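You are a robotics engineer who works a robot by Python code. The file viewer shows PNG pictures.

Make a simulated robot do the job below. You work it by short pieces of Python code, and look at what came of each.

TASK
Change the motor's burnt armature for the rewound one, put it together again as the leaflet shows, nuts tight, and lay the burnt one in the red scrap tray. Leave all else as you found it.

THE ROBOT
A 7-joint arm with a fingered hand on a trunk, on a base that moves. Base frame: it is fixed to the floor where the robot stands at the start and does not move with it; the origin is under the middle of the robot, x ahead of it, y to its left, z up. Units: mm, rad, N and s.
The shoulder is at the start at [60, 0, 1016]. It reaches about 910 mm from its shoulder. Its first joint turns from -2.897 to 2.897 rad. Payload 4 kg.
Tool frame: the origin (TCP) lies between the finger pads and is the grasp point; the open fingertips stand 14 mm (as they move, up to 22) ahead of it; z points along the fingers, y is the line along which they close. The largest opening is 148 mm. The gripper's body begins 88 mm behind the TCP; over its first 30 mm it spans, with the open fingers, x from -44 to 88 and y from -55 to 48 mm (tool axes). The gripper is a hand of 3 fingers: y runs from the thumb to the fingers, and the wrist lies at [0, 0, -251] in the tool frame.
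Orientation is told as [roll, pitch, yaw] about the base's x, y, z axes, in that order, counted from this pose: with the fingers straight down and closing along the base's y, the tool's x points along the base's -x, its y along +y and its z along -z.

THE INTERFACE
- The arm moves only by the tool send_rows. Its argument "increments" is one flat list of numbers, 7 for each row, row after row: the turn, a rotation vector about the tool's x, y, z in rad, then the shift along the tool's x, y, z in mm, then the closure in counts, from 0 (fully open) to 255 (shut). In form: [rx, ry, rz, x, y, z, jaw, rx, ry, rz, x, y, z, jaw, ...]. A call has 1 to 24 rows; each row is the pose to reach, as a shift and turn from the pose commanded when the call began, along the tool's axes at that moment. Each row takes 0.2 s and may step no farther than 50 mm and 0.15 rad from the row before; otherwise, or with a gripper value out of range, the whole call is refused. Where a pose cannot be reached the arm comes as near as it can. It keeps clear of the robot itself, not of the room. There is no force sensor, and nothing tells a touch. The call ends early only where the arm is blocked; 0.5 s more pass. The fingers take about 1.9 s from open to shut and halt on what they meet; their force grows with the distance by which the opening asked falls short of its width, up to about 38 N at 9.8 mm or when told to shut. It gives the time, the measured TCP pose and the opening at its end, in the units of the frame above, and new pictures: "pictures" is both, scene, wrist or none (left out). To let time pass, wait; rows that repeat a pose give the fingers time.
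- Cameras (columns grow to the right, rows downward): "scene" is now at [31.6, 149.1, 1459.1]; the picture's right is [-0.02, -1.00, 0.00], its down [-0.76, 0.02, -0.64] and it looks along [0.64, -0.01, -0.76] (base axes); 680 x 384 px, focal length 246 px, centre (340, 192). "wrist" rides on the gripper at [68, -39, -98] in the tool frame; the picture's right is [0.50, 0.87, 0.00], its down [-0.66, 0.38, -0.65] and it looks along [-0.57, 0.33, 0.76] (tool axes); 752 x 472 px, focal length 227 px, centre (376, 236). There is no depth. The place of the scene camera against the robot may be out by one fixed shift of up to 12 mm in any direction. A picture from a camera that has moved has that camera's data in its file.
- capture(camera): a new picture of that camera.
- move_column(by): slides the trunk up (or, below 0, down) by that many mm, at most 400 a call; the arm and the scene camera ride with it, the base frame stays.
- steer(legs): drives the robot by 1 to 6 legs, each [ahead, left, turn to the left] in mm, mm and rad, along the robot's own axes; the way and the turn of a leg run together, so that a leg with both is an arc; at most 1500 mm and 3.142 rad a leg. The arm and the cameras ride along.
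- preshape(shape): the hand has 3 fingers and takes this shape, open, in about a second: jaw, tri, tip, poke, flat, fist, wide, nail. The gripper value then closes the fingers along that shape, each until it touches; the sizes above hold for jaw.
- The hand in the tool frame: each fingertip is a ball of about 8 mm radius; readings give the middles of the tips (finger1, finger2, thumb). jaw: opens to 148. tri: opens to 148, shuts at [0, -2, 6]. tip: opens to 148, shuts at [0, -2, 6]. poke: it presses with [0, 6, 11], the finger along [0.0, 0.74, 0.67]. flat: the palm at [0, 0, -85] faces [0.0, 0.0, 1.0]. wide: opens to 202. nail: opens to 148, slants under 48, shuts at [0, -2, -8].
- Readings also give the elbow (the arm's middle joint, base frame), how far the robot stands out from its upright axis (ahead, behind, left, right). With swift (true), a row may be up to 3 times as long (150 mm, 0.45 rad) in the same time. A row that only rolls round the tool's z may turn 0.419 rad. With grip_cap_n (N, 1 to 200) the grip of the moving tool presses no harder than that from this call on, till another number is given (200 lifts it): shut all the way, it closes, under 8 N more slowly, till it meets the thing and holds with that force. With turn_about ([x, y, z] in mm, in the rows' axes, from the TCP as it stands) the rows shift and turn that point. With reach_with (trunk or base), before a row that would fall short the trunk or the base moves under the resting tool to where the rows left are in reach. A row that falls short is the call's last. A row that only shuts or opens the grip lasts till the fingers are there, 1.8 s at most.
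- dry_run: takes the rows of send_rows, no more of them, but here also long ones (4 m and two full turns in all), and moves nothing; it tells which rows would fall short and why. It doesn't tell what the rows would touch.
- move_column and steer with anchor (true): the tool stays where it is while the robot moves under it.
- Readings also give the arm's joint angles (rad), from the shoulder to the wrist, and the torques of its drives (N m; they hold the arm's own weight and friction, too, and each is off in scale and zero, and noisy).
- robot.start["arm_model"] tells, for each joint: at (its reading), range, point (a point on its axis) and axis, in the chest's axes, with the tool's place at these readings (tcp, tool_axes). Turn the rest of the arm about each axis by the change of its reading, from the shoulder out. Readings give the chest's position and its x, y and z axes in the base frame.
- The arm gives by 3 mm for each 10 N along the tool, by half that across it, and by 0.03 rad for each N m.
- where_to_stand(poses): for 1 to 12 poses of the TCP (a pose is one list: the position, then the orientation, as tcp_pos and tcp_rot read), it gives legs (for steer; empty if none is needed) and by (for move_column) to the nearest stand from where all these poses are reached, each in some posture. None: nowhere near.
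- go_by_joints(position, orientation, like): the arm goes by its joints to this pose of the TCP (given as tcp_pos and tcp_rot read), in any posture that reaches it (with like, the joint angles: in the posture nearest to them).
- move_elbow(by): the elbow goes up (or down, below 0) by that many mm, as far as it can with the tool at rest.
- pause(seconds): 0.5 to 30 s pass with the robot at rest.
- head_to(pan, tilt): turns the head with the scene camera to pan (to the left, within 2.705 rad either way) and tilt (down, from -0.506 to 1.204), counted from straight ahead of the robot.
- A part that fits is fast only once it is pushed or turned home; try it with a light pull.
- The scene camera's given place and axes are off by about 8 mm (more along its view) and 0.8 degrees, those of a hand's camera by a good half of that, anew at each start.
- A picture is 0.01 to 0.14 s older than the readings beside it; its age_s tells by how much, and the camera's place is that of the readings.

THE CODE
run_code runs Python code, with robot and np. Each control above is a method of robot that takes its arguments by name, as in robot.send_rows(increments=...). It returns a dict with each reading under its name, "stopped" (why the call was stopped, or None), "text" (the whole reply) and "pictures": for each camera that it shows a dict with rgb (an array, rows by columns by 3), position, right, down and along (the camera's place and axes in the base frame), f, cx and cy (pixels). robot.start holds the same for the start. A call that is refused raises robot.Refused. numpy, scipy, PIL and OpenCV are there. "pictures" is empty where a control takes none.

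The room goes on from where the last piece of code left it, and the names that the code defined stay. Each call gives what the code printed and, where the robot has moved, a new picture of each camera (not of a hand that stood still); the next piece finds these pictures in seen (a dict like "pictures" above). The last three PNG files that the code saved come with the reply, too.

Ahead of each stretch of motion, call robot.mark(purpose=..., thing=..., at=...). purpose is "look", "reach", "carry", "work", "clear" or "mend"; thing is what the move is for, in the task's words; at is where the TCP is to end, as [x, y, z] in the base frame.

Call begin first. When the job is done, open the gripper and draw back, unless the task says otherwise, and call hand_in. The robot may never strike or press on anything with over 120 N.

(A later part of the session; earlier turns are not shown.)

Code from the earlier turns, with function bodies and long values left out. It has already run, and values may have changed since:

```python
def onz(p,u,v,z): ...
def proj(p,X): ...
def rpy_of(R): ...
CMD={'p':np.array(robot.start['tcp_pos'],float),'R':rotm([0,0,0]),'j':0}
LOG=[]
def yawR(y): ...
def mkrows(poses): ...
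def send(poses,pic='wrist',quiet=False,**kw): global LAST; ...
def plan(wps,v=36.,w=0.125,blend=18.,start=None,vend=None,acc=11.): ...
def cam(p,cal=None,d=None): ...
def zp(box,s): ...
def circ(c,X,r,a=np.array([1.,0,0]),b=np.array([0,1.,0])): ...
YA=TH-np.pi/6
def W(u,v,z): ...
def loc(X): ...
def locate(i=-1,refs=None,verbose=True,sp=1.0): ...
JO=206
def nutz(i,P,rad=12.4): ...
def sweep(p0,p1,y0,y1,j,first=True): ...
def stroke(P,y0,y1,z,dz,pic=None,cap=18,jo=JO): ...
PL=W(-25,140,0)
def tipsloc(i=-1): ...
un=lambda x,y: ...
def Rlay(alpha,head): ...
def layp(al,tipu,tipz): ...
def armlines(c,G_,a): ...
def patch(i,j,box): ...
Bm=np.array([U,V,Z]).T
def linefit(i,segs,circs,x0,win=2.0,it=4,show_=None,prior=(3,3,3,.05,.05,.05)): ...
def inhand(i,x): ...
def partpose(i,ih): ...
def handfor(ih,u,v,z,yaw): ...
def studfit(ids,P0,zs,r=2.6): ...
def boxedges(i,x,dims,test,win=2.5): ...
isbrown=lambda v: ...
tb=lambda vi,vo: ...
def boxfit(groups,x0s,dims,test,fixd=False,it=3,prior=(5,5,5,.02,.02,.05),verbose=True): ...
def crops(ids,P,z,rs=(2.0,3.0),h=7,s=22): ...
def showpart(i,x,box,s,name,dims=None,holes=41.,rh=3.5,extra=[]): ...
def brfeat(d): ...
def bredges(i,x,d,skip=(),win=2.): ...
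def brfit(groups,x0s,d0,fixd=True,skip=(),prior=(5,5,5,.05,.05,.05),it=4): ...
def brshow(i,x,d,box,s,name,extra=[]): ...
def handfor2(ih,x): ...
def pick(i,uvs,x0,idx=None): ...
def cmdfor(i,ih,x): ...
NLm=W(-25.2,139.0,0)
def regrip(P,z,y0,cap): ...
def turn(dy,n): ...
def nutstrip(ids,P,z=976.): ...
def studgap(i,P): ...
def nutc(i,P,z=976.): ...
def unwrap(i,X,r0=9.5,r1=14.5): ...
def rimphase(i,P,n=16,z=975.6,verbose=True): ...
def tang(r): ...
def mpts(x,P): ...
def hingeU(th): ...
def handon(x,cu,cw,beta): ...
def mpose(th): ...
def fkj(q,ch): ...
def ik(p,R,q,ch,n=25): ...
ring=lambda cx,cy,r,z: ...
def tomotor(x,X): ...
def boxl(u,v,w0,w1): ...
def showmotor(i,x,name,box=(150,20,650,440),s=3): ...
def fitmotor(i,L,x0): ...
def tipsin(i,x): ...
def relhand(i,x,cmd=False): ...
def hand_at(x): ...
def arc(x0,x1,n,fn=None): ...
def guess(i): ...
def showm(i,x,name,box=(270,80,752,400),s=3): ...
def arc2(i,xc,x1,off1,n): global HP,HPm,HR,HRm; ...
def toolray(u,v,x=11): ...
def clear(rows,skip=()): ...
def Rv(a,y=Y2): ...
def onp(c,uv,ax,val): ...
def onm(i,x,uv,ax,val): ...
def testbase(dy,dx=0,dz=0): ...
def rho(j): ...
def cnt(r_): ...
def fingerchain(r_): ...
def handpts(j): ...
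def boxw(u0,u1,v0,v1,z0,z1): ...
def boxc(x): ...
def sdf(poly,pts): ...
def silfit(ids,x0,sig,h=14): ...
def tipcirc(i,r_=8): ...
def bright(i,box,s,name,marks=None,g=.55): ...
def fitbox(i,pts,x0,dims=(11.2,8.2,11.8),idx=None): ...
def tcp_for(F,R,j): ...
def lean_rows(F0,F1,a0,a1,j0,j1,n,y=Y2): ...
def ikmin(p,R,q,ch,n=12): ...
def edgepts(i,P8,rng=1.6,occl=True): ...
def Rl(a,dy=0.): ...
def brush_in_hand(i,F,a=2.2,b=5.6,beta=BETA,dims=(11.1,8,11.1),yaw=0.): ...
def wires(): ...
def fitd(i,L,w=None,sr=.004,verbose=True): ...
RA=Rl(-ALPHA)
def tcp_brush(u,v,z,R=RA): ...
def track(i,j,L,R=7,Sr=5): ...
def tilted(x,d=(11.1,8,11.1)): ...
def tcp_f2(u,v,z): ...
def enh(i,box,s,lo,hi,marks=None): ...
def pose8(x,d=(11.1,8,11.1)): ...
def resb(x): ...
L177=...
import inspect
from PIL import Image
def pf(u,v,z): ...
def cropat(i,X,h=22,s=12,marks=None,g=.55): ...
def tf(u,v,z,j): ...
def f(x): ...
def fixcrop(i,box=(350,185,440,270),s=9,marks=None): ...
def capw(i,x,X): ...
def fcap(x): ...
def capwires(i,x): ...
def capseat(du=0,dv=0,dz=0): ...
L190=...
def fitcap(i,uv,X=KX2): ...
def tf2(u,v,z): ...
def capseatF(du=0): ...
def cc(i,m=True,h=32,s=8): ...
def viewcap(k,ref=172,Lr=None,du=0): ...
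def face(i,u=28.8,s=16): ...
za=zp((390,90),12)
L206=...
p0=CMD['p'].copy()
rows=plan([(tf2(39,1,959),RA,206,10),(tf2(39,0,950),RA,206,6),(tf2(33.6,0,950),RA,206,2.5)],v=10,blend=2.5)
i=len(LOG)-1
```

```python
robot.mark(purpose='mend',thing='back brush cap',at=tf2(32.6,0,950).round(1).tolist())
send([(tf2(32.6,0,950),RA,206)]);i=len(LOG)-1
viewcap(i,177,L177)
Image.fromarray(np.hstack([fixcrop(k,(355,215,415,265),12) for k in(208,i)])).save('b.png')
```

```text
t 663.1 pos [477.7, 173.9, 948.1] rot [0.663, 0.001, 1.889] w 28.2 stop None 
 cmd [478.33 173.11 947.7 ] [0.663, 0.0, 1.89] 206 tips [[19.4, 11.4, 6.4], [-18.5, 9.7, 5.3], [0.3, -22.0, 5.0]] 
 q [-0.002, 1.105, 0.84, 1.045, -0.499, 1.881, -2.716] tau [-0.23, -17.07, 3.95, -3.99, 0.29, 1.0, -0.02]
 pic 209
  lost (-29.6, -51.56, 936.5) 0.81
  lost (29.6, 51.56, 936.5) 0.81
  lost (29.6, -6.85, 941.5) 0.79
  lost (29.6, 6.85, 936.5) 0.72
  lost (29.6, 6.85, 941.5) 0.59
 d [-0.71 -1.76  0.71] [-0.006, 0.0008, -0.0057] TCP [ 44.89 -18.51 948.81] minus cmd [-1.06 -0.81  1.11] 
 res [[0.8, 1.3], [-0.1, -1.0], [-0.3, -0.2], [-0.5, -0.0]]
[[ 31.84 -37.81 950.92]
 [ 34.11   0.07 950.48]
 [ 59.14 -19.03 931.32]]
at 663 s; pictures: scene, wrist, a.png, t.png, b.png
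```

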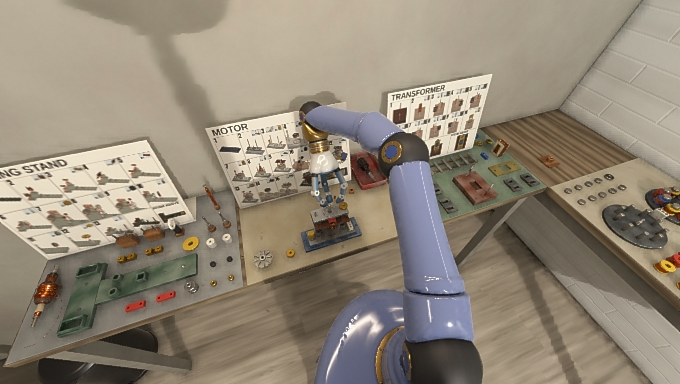

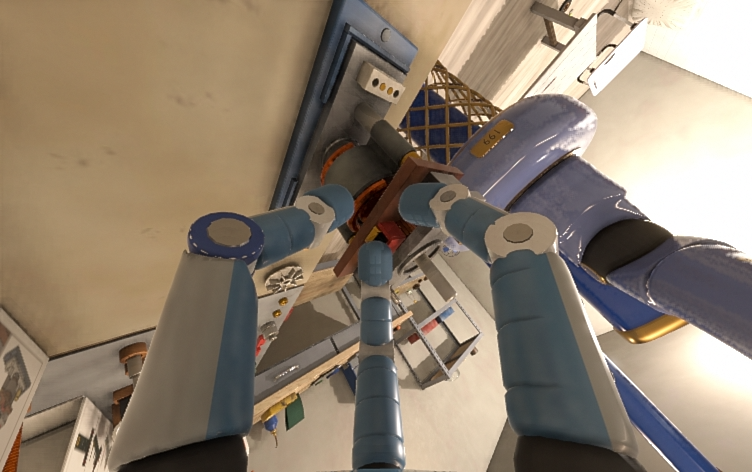

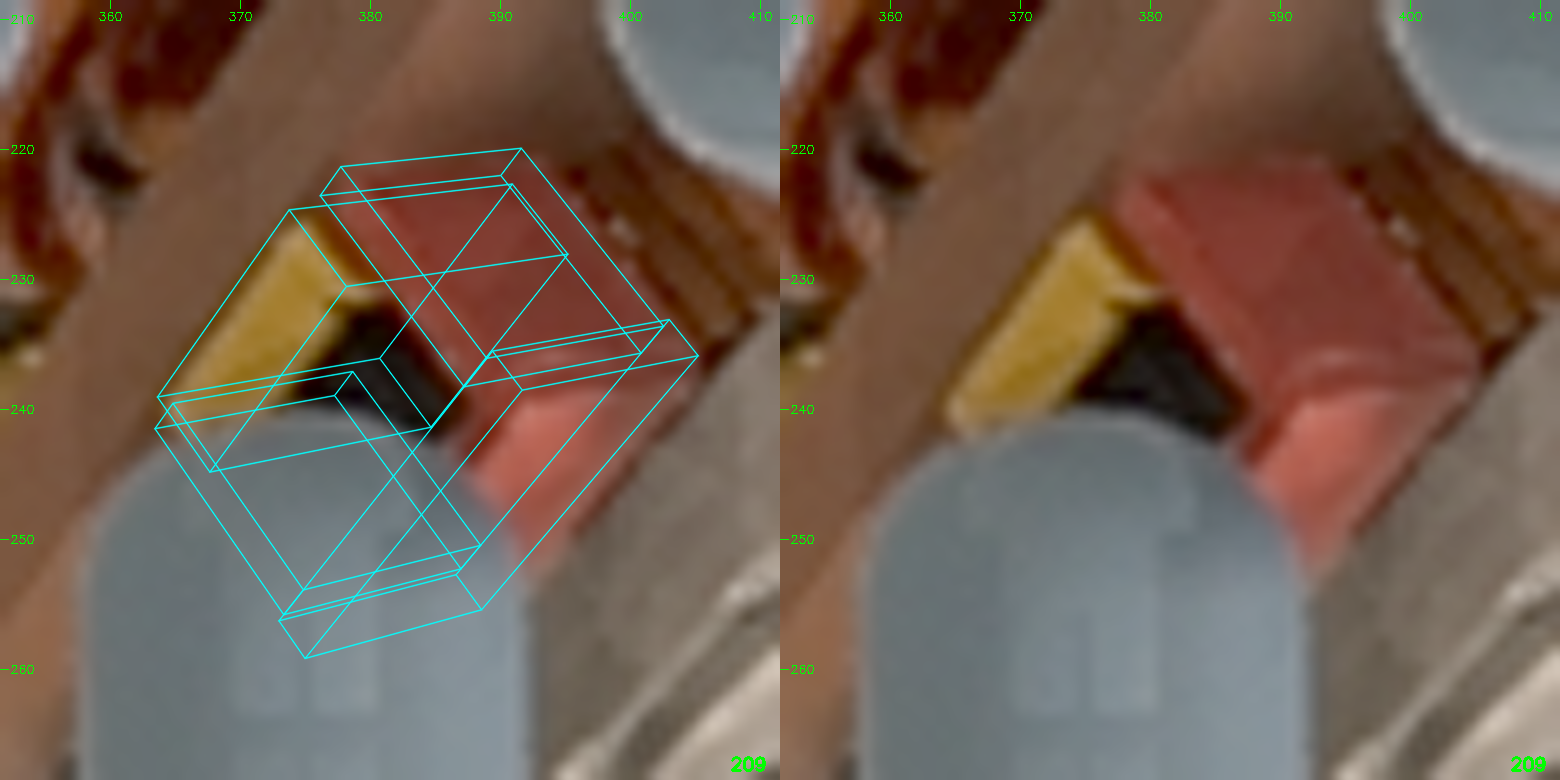

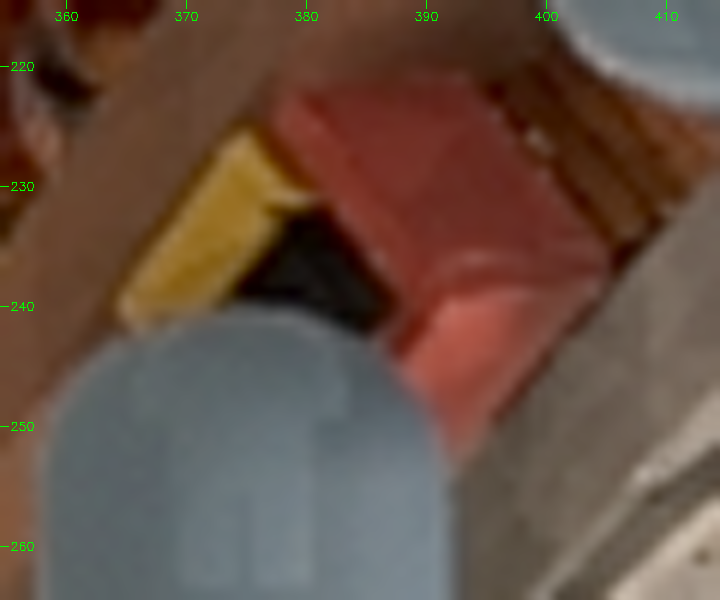

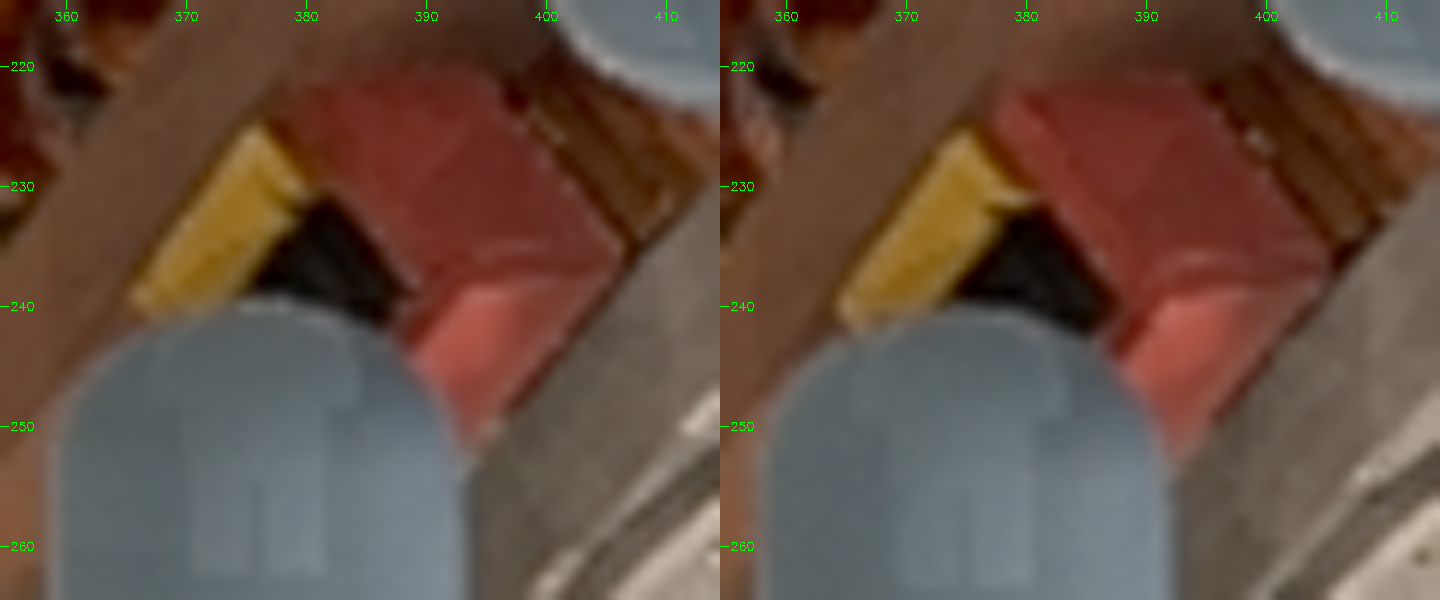

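```python
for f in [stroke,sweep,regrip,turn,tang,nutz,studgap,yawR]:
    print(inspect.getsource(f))
for i in range(98,136):
    p=LOG[i]
    if p.get('cam')!='wrist': continue
    print(i,'cmd',loc(p['cp']).round(1),'yaw',round(rpy_of(p['cR'])[2],2),'act',(loc(p['T']).round(1) if 'T' in p else None),'rho',np.linalg.norm(p['tips'][:,:2],axis=1).round(1),p['tips'][:,2].round(1))
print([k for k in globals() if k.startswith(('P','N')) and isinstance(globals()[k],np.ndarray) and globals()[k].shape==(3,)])
```

```text
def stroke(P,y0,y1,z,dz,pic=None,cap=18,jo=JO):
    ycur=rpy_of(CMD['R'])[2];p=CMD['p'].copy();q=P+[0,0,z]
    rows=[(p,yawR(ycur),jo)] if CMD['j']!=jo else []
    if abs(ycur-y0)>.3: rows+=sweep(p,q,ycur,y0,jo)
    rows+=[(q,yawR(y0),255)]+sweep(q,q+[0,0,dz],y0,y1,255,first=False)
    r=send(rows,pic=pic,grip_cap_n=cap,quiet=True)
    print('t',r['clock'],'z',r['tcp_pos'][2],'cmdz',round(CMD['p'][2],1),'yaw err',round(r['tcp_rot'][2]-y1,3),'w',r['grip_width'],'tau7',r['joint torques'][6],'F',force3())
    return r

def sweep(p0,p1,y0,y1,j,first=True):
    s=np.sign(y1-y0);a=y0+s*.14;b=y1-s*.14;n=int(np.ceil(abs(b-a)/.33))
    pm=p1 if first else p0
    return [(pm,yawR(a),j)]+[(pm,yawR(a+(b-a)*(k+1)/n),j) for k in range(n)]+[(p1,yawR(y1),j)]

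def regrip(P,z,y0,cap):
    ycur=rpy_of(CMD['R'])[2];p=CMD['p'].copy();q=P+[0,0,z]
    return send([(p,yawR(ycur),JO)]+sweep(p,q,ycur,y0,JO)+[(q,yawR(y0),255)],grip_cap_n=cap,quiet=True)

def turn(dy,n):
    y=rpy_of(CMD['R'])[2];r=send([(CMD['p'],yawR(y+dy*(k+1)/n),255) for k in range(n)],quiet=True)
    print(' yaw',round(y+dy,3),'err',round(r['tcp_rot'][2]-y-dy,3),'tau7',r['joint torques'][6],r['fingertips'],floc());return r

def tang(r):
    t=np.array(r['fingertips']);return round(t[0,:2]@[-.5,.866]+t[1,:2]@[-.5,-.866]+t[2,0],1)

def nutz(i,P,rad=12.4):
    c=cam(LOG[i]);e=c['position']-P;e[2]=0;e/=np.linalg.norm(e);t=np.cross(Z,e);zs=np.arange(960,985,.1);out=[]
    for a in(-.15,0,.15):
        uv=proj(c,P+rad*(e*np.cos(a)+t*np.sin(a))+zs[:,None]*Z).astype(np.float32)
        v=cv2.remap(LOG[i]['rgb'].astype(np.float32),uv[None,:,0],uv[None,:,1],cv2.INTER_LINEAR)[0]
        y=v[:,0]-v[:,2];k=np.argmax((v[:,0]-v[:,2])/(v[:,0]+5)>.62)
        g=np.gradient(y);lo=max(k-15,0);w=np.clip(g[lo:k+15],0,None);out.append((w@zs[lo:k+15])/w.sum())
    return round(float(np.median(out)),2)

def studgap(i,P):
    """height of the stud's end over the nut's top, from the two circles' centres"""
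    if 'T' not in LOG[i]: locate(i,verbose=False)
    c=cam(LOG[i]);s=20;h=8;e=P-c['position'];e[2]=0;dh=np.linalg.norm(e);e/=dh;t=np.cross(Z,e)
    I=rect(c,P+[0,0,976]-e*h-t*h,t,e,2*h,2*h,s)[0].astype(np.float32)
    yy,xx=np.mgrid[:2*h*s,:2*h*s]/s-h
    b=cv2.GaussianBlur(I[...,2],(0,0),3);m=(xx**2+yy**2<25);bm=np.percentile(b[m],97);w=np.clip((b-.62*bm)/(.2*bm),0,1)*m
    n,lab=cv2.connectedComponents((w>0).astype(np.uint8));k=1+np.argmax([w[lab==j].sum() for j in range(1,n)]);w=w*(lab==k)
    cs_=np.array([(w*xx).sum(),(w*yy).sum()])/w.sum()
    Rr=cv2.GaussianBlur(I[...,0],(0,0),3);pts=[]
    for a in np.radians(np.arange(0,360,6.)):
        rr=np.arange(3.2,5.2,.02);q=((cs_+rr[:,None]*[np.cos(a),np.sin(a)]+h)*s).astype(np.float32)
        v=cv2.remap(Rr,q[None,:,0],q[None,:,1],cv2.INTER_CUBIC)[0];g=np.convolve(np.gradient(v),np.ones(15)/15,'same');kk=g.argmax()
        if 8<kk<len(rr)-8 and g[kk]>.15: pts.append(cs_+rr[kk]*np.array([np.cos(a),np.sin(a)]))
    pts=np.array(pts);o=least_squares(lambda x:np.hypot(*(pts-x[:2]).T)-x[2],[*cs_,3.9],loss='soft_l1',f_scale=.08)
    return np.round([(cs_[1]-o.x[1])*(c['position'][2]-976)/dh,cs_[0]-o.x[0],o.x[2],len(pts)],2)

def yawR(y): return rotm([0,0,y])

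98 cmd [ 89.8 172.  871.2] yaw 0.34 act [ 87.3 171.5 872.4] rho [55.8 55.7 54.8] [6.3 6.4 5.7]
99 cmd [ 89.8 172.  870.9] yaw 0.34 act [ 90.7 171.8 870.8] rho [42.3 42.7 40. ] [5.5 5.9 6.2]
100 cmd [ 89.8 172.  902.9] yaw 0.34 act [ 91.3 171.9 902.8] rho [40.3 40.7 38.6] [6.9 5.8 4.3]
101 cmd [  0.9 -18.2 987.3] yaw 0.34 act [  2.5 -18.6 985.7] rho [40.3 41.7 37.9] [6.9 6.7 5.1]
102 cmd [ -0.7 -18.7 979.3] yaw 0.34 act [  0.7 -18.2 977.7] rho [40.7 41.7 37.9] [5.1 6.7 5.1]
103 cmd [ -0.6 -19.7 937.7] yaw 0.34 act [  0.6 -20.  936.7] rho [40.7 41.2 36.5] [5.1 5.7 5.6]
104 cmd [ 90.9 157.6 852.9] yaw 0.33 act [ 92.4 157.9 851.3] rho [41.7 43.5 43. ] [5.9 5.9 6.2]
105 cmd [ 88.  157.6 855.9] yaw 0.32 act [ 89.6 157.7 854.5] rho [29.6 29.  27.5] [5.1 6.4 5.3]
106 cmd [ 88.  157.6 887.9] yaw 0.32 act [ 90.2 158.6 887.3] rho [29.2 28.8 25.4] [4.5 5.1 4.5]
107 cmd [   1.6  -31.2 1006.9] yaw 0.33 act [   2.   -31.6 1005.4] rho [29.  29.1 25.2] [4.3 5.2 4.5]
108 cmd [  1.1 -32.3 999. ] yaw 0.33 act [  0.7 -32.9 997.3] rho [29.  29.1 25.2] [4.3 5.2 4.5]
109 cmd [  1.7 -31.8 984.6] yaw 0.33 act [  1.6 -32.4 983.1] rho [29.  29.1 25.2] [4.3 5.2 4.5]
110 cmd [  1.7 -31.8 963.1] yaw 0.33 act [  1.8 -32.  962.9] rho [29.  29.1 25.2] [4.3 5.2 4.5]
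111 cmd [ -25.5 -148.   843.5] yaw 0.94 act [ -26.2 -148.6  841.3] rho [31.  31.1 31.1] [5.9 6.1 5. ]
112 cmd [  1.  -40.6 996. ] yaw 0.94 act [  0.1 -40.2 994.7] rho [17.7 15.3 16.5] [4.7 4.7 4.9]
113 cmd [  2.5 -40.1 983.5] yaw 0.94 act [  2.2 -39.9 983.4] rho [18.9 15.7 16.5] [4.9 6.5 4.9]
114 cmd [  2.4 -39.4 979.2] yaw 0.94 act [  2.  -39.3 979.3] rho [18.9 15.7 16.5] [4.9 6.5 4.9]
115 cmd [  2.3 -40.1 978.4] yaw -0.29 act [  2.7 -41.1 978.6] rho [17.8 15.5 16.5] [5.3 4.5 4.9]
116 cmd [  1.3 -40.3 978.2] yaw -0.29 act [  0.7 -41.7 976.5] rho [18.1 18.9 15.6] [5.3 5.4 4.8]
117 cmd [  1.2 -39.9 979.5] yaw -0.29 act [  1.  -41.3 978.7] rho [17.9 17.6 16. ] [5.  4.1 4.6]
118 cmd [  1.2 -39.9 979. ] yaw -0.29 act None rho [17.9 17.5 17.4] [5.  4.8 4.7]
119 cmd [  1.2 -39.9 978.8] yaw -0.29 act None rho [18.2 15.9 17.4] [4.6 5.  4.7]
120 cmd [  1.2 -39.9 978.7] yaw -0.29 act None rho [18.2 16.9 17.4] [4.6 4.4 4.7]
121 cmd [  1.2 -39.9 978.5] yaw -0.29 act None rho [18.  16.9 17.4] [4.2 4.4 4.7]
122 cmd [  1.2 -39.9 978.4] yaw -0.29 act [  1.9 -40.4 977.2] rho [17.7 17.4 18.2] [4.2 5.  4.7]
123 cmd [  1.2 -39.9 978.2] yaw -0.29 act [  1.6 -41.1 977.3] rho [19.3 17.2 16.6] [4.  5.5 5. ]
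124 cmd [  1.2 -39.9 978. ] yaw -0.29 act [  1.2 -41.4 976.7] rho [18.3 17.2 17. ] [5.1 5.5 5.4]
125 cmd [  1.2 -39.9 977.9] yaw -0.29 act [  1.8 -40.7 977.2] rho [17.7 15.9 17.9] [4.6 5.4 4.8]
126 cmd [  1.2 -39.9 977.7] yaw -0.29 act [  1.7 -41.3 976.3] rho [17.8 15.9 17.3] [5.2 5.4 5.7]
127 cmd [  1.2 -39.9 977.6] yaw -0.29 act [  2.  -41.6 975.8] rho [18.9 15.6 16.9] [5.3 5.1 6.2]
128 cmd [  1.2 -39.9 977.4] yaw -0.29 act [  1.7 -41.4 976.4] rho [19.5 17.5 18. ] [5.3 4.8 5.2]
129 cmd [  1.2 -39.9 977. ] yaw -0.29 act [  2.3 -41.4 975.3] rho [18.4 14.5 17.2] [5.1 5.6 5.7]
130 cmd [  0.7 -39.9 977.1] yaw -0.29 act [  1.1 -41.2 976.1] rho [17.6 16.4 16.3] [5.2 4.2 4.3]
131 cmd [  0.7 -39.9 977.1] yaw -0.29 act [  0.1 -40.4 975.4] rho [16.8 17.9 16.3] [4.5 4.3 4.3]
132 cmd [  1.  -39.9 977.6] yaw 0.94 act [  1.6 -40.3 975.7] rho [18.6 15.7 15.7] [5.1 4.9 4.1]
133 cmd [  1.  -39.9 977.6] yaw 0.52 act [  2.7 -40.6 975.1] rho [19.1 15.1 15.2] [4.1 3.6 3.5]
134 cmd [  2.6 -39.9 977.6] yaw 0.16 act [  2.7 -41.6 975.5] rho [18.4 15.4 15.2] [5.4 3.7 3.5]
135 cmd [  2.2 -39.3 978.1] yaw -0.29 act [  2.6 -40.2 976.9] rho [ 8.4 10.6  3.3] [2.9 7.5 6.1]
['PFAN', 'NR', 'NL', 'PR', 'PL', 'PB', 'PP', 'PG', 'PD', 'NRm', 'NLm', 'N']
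at 663 s; pictures: none, as the robot has not moved
```

```python
YL1=YA+.09;YL0=-1.342;print(JO,YA,PL,NLm,loc(PL),loc(NLm))
p0=CMD['p'].copy()
wps=[(p0+Bm@[6,0,2],RA,206,6),(W(56,-5,972),Rl(-.5,-.05),200,20),(W(60,70,975),Rl(-.15,-.7),190),(W(5,135,920),yawR(.35),178),(W(-25.2,139,866),yawR(YL1),178,20)]
rows=plan(wps,w=.135);print(len(rows),clear(rows))
d=robot.dry_run(increments=mkrows(rows[:24]));print(d['text'])
print(robot.start['arm_model'] if False else '')
```

```text
206 -0.2045987755982988 [361.5 300.6   0. ] [361.63 299.59   0.  ] [-25. 140.   0.] [-25.2 139.    0. ]
20 {'foot': (9.2, 19), 'body': (17.2, 0), 'plate': (9.3, 0), 'caps': (1.5, 0), 'brk': (7.4, 13), 'shaft': (20.4, 6), 'nutR': (18.7, 0), 'studL': (17.8, 14), 'capac': (28.1, 17), 'peg': (105.9, 0), 'bearing': (113.5, 0), 'mat': (25.7, 19), 'fan': (26.0, 19), 'nutL': (15.0, 19), 'leaf': (5.2, 0)}
every row is in reach
fingertips at the last pose, as now bent (base frame): [[343.0, 312.0, 860.0], [380.0, 307.0, 861.0], [358.0, 277.0, 860.0]]
at 663 s; pictures: scene, wrist
```

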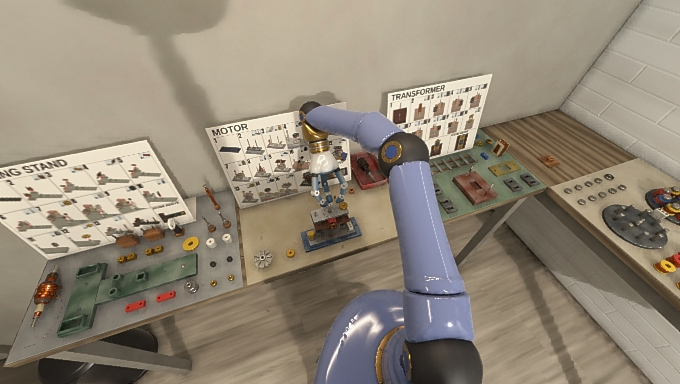

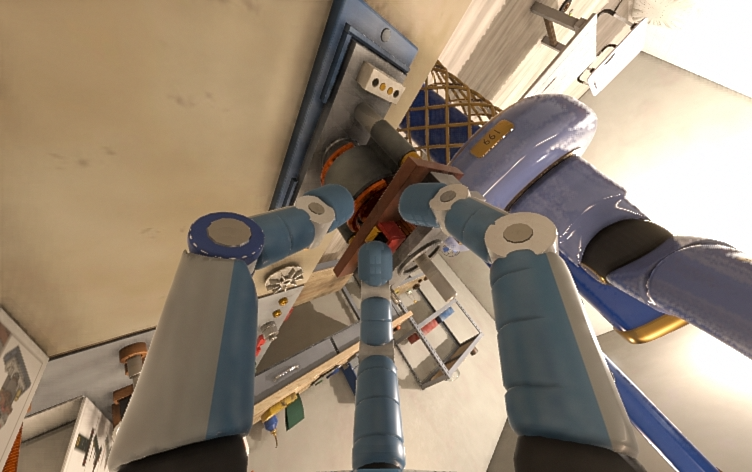

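```python
wps=[(p0+Bm@[6,0,2],RA,206,6),(W(56,-5,972),Rl(-.5,-.05),200,20),(W(60,85,978),Rl(-.12,-.8),190),(W(0,146,922),yawR(.25),180),(W(-25.2,139,866),yawR(YL1),180,20)]
rows=plan(wps,w=.135);print(len(rows),clear(rows))
robot.mark(purpose='reach',thing='left nut',at=W(-25.2,139,841).round(1).tolist())
send(rows,grip_cap_n=15);i=len(LOG)-1;locate(i)
c=cam(LOG[i]);X=W(-25.2,139,840.5)
mk=[circ(c,X,12.4),circ(c,X,3.9),circ(c,X-[0,0,14],12.4)]
Image.fromarray(np.hstack([cropat(i,X,h=34,s=11,marks=mk,g=.8),cropat(i,X,h=34,s=11,g=.8)])).save('a.png')
```

```text
20 {'foot': (9.5, 19), 'body': (17.3, 0), 'plate': (9.4, 0), 'caps': (1.5, 0), 'brk': (10.5, 7), 'shaft': (22.0, 5), 'nutR': (18.7, 1), 'studL': (22.6, 7), 'capac': (33.6, 17), 'peg': (105.9, 0), 'bearing': (113.5, 0), 'mat': (25.7, 19), 'fan': (26.4, 19), 'nutL': (14.7, 19), 'leaf': (5.1, 0)}
t 667.6 pos [360.9, 299.4, 865.3] rot [-0.004, 0.001, -0.112] w 40.7 stop None 
 cmd [361.63 299.59 866.  ] [0.0, 0.0, -0.115] 180.0 tips [[25.5, 15.6, 5.6], [-25.4, 14.4, 6.2], [0.3, -29.5, 5.6]] 
 q [-0.461, 0.576, 0.403, 1.97, -0.354, 0.667, -0.368] tau [0.38, -13.26, 1.65, -4.49, -0.09, 0.01, -0.03]
 pic 210
 pic 210 n 248 err 0.53 TCP loc [-26.1  138.59 864.96] minus cmd [-0.9  -0.41 -1.04] rpy [-0.0034, 0.0007, -0.1118]
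at 668 s; pictures: scene, wrist, t.png, a.png
```

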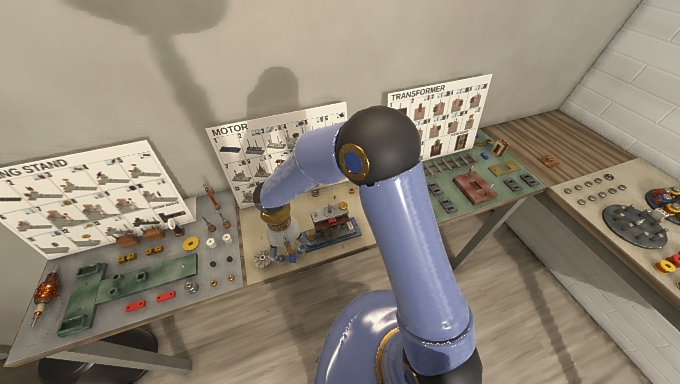

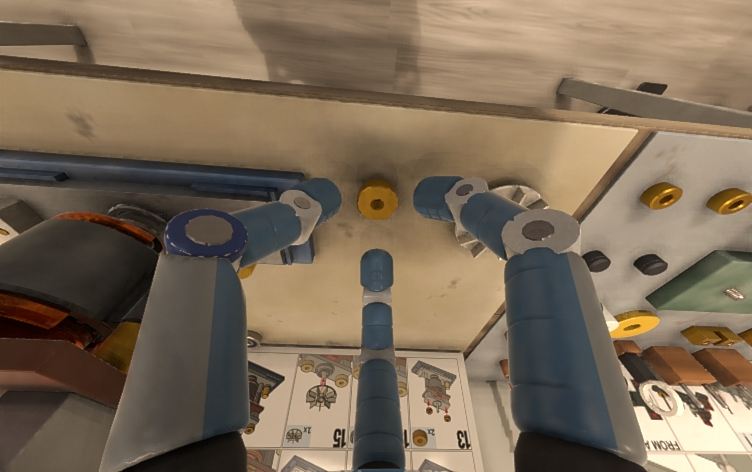

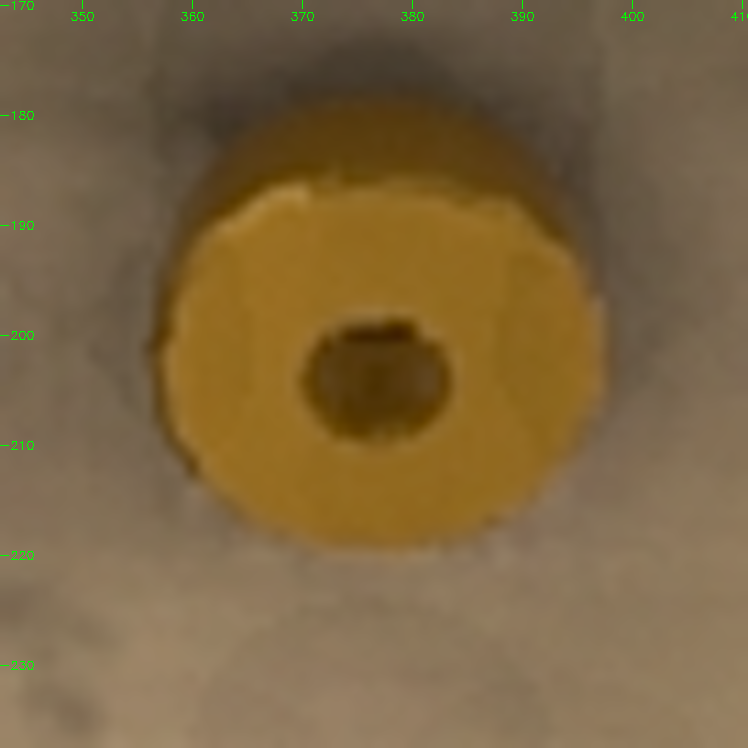

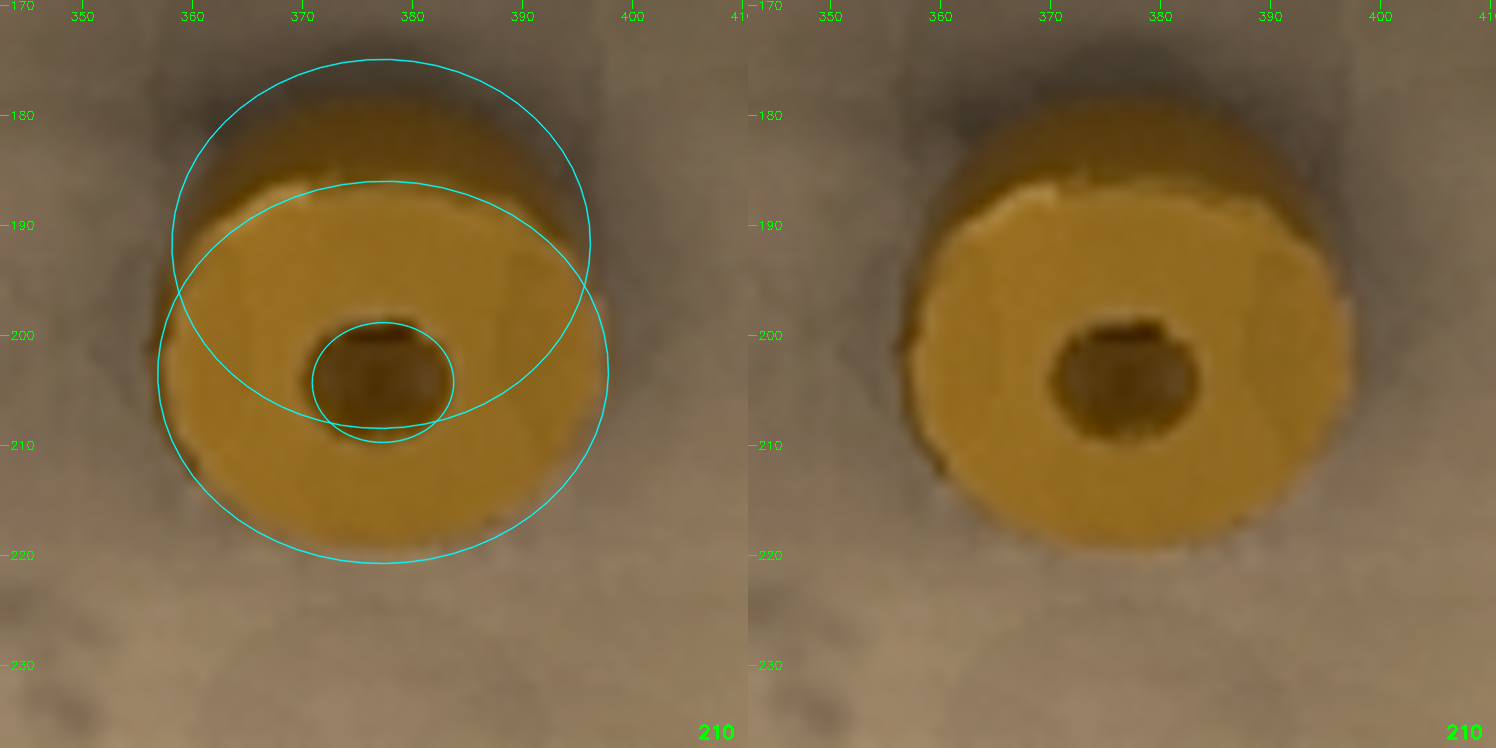

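```python
pg=W(-24.7,139.1,842)
robot.mark(purpose='reach',thing='left nut',at=pg.round(1).tolist())
rows=plan([(pg,yawR(YL1),182,9)]);print(clear(rows))
send(rows+[(pg,yawR(YL1),255)],grip_cap_n=15);i=len(LOG)-1;locate(i)
c=cam(LOG[i]);X=W(-25.2,139,840.5)
mk=[circ(c,X,12.4),circ(c,X,3.9)]
Image.fromarray(np.hstack([cropat(i,X,h=34,s=11,marks=mk,g=.8),cropat(i,X,h=34,s=11,g=.8)])).save('a.png')
```

```text
{'foot': (-0.6, 3), 'body': (28.3, 2), 'plate': (31.1, 0), 'caps': (73.3, 0), 'brk': (37.1, 0), 'shaft': (86.2, 3), 'nutR': (117.1, 0), 'studL': (48.1, 0), 'capac': (30.4, 3), 'peg': (214.7, 3), 'bearing': (180.8, 3), 'mat': (1.7, 3), 'fan': (18.2, 3), 'nutL': (3.7, 3), 'leaf': (162.5, 3)}
t 670.3 pos [361.4, 298.6, 841.0] rot [-0.005, 0.001, -0.108] w 19.6 stop None 
 cmd [362.07 299.84 842.  ] [0.0, 0.0, -0.115] 255 tips [[15.1, 9.3, 5.8], [-14.3, 7.1, 4.8], [-0.3, -18.7, 5.7]] 
 q [-0.485, 0.628, 0.374, 1.974, -0.386, 0.611, -0.346] tau [0.07, -13.36, 1.77, -4.41, 0.0, 0.08, 0.0]
 pic 211
 pic 211 n 143 err 0.6 TCP loc [-26.36 138.07 841.27] minus cmd [-1.66 -1.03 -0.73] rpy [-0.0043, 0.0024, -0.1097]
at 670 s; pictures: scene, wrist, t.png, a.png
```

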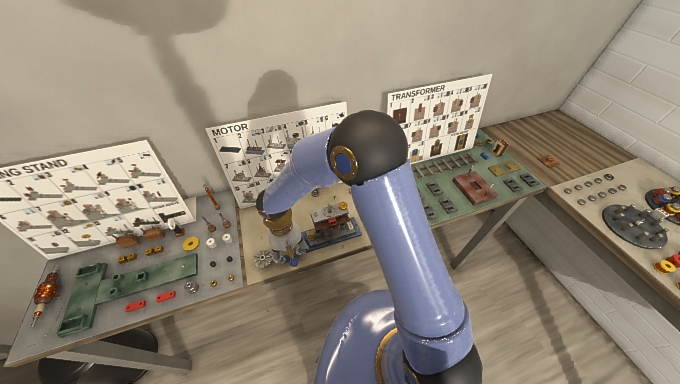

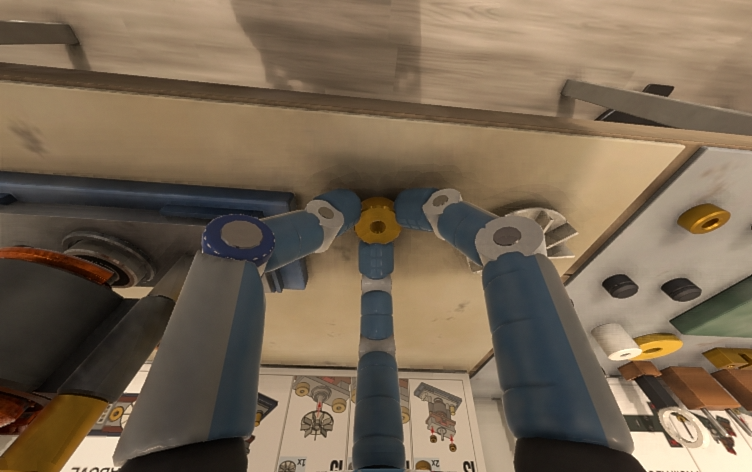

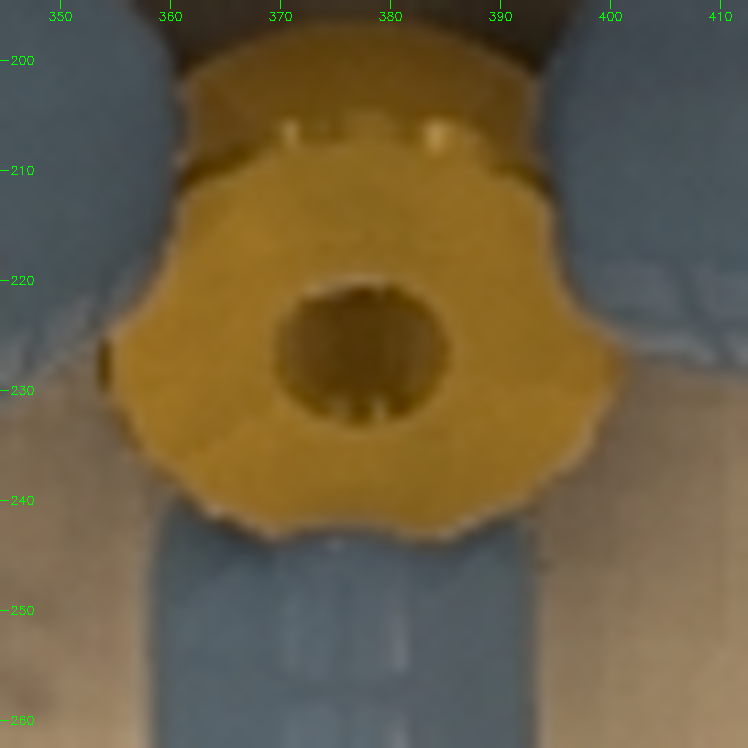

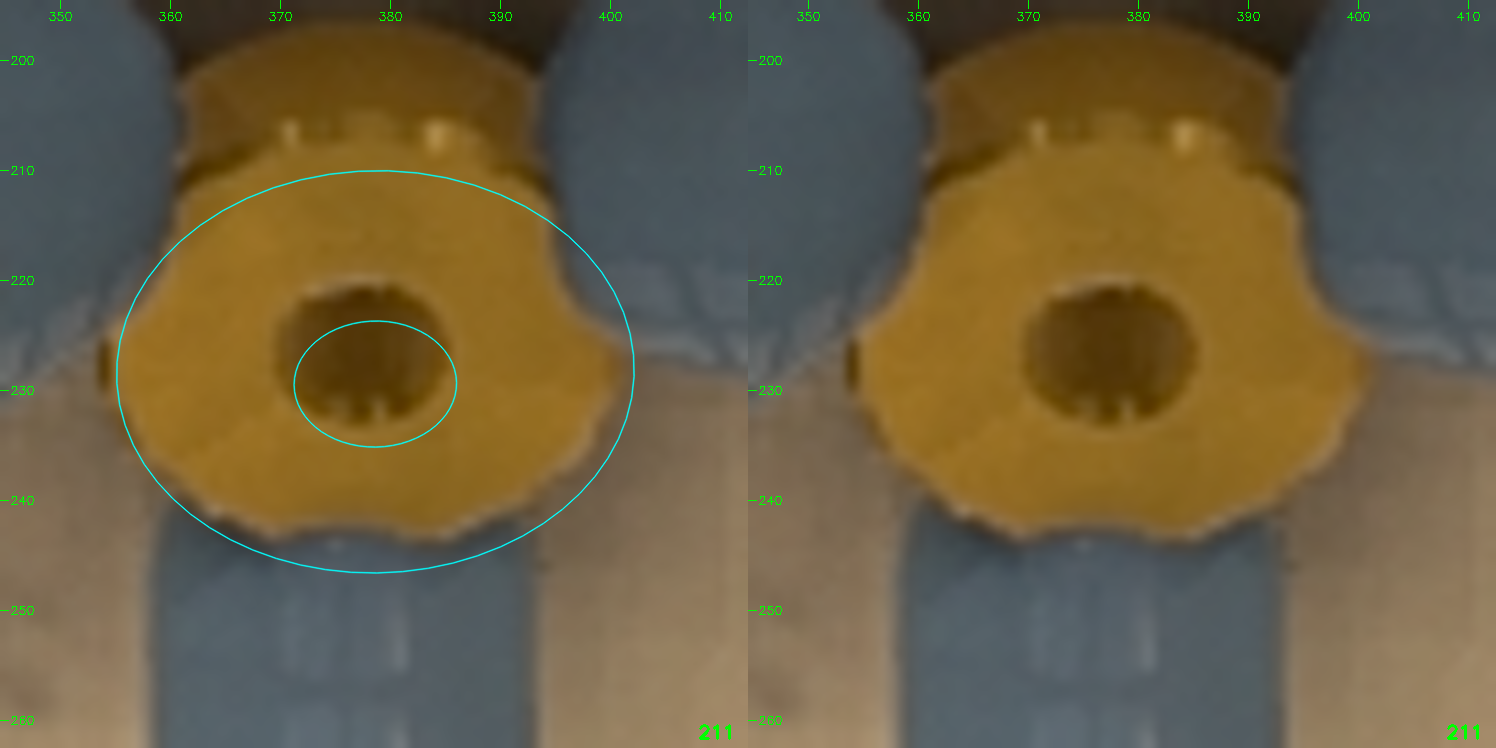

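```python
RY=yawR(YL1)
wps=[(W(-25,139,875),RY,255,14),(W(-14,112,985),RY,255),(W(.8,52,1004),RY,255,22),(W(1.6,41.2,996.5),RY,255,8)]
rows=plan(wps,blend=22);print(len(rows),clear([(p,R,222) for p,R,j in rows]))
robot.mark(purpose='carry',thing='left nut',at=W(.25,40.8,979.3).round(1).tolist())
send(rows);i=len(LOG)-1;locate(i)
c=cam(LOG[i]);T=LOG[i]['T']
X=W(.25,40.8,976.3)
mk=[circ(c,X,3.0),circ(c,X-[0,0,13.6],3.0),circ(c,X-[0,0,7],3.0)]+[proj(c,w_) for w_ in wires()[6:12]]
Image.fromarray(np.hstack([cropat(i,X+[0,0,6],h=44,s=9,marks=mk,g=.8),cropat(i,X+[0,0,6],h=44,s=9,g=.8)])).save('a.png')
```

```text
13 {'foot': (10.8, 0), 'body': (29.6, 3), 'plate': (28.2, 3), 'caps': (34.4, 12), 'brk': (19.8, 12), 'shaft': (8.9, 12), 'nutR': (45.4, 12), 'studL': (10.7, 12), 'capac': (31.6, 0), 'peg': (205.0, 12), 'bearing': (186.9, 0), 'mat': (8.3, 0), 'fan': (28.0, 0), 'nutL': (-6.1, 0), 'leaf': (170.8, 0)}
t 673.3 pos [416.0, 215.1, 996.6] rot [-0.005, 0.001, -0.106] w 19.6 stop None 
 cmd [417.75 215.13 996.5 ] [0.0, 0.0, -0.115] 255.0 tips [[15.9, 9.2, 5.8], [-13.2, 8.3, 6.2], [-0.5, -17.2, 4.9]] 
 q [-0.159, 0.309, 0.464, 1.887, -0.164, 0.986, -0.763] tau [-0.31, -10.28, 1.1, -6.29, -0.08, 0.04, 0.05]
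 pic 212
 pic 212 n 1046 err 0.17 TCP loc [  0.54  42.   996.31] minus cmd [-1.06  0.8  -0.19] rpy [-0.0033, 0.0025, -0.1092]
at 673 s; pictures: scene, wrist, t.png, a.png
```

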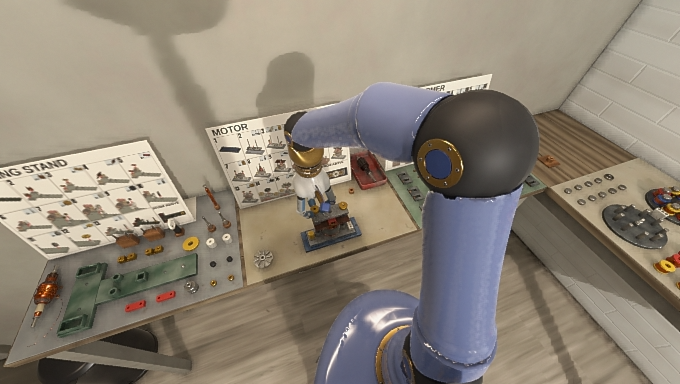

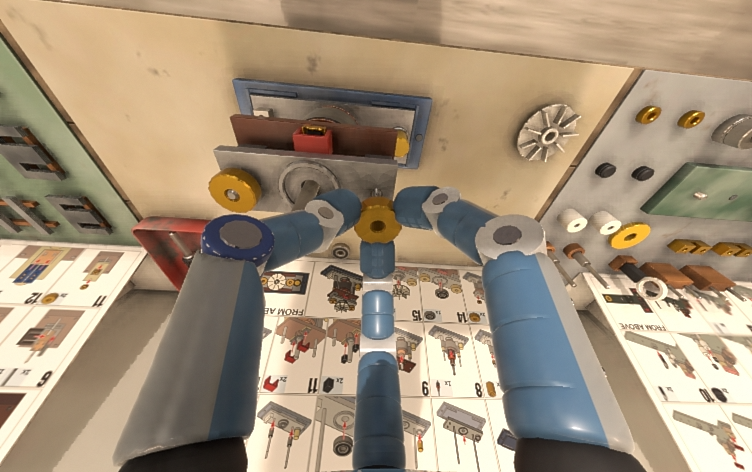

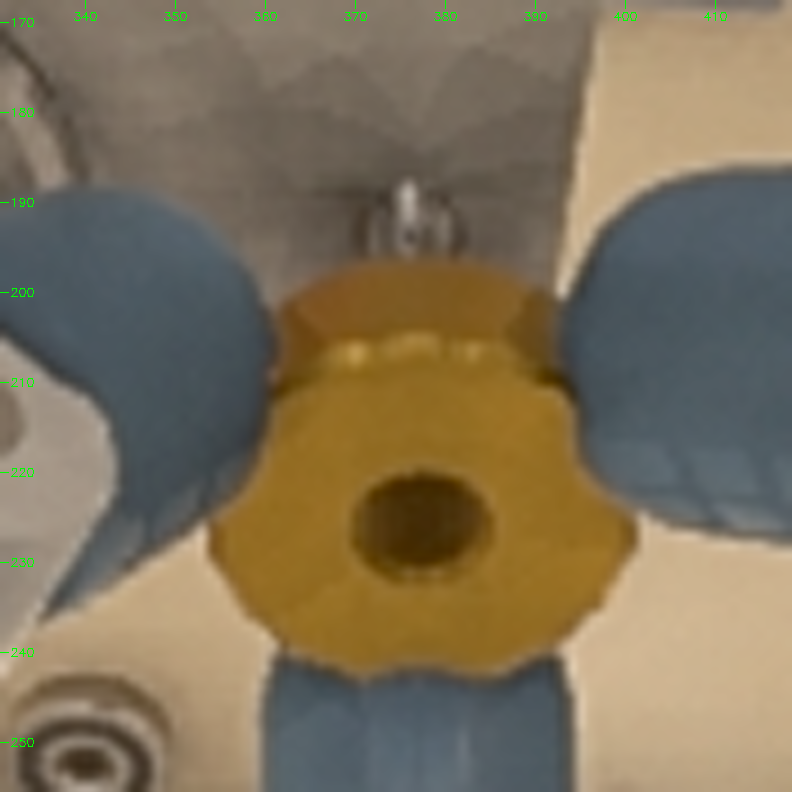

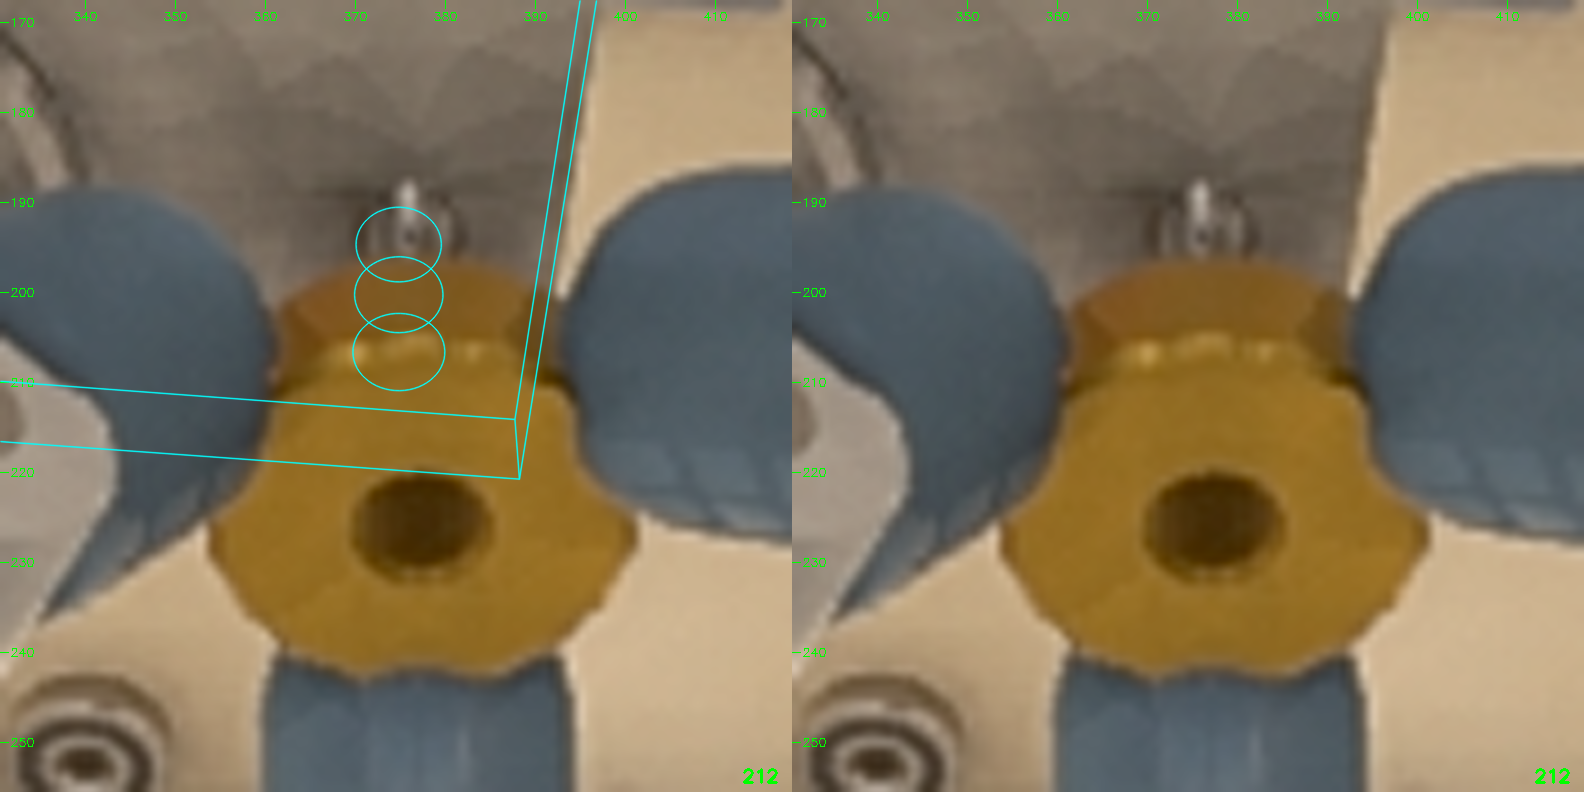

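```python
i=212;c=cam(LOG[i]);T=LOG[i]['T']
print('bore',loc(onz(c,(377.4,226.0),T[2]-.7)) if True else 0)
print('stud foot',loc(onz(c,(376.2,193.6),962.7)))
bright(i,(205,140,400,225),8,'a.png',[circ(c,W(1,-40.6,976.3),3),circ(c,W(1,-40.6,976.2),12.4),circ(c,W(.4,.2,965.2),15),circ(c,W(.4,.2,965.2),18),circ(c,W(.4,.2,995.5),4.4),circ(c,W(.25,40.8,962.7),3.9)]+[proj(c,w_) for w_ in wires()[6:12]],g=.9)
bright(i,(362,180,392,202),36,'b.png',None,g=.9)
```

```text
Traceback (most recent call last):
  File "code303", line 2, in <module>
    print('bore',loc(onz(c,(377.4,226.0),T[2]-.7)) if True else 0)
                     ~~~^^^^^^^^^^^^^^^^^^^^^^^^^
TypeError: onz() missing 1 required positional argument: 'z'
at 673 s; pictures: none, as the robot has not moved
```

```python
print('bore',onp(c,(377.4,226.0),2,T[2]-.7))
print('stud foot',onp(c,(376.2,193.6),2,962.7))
bright(i,(205,140,400,225),8,'a.png',[circ(c,W(1,-40.6,976.3),3),circ(c,W(1,-40.6,976.2),12.4),circ(c,W(.4,.2,965.2),15),circ(c,W(.4,.2,965.2),18),circ(c,W(.4,.2,995.5),4.4),circ(c,W(.25,40.8,962.7),3.9)]+[proj(c,w_) for w_ in wires()[6:12]],g=.9)
bright(i,(362,180,392,202),36,'b.png',None,g=.9)
```

```text
bore [ -0.63  42.08 995.61]
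stud foot [ -0.6   41.64 962.7 ]
at 673 s; pictures: a.png, b.png
```

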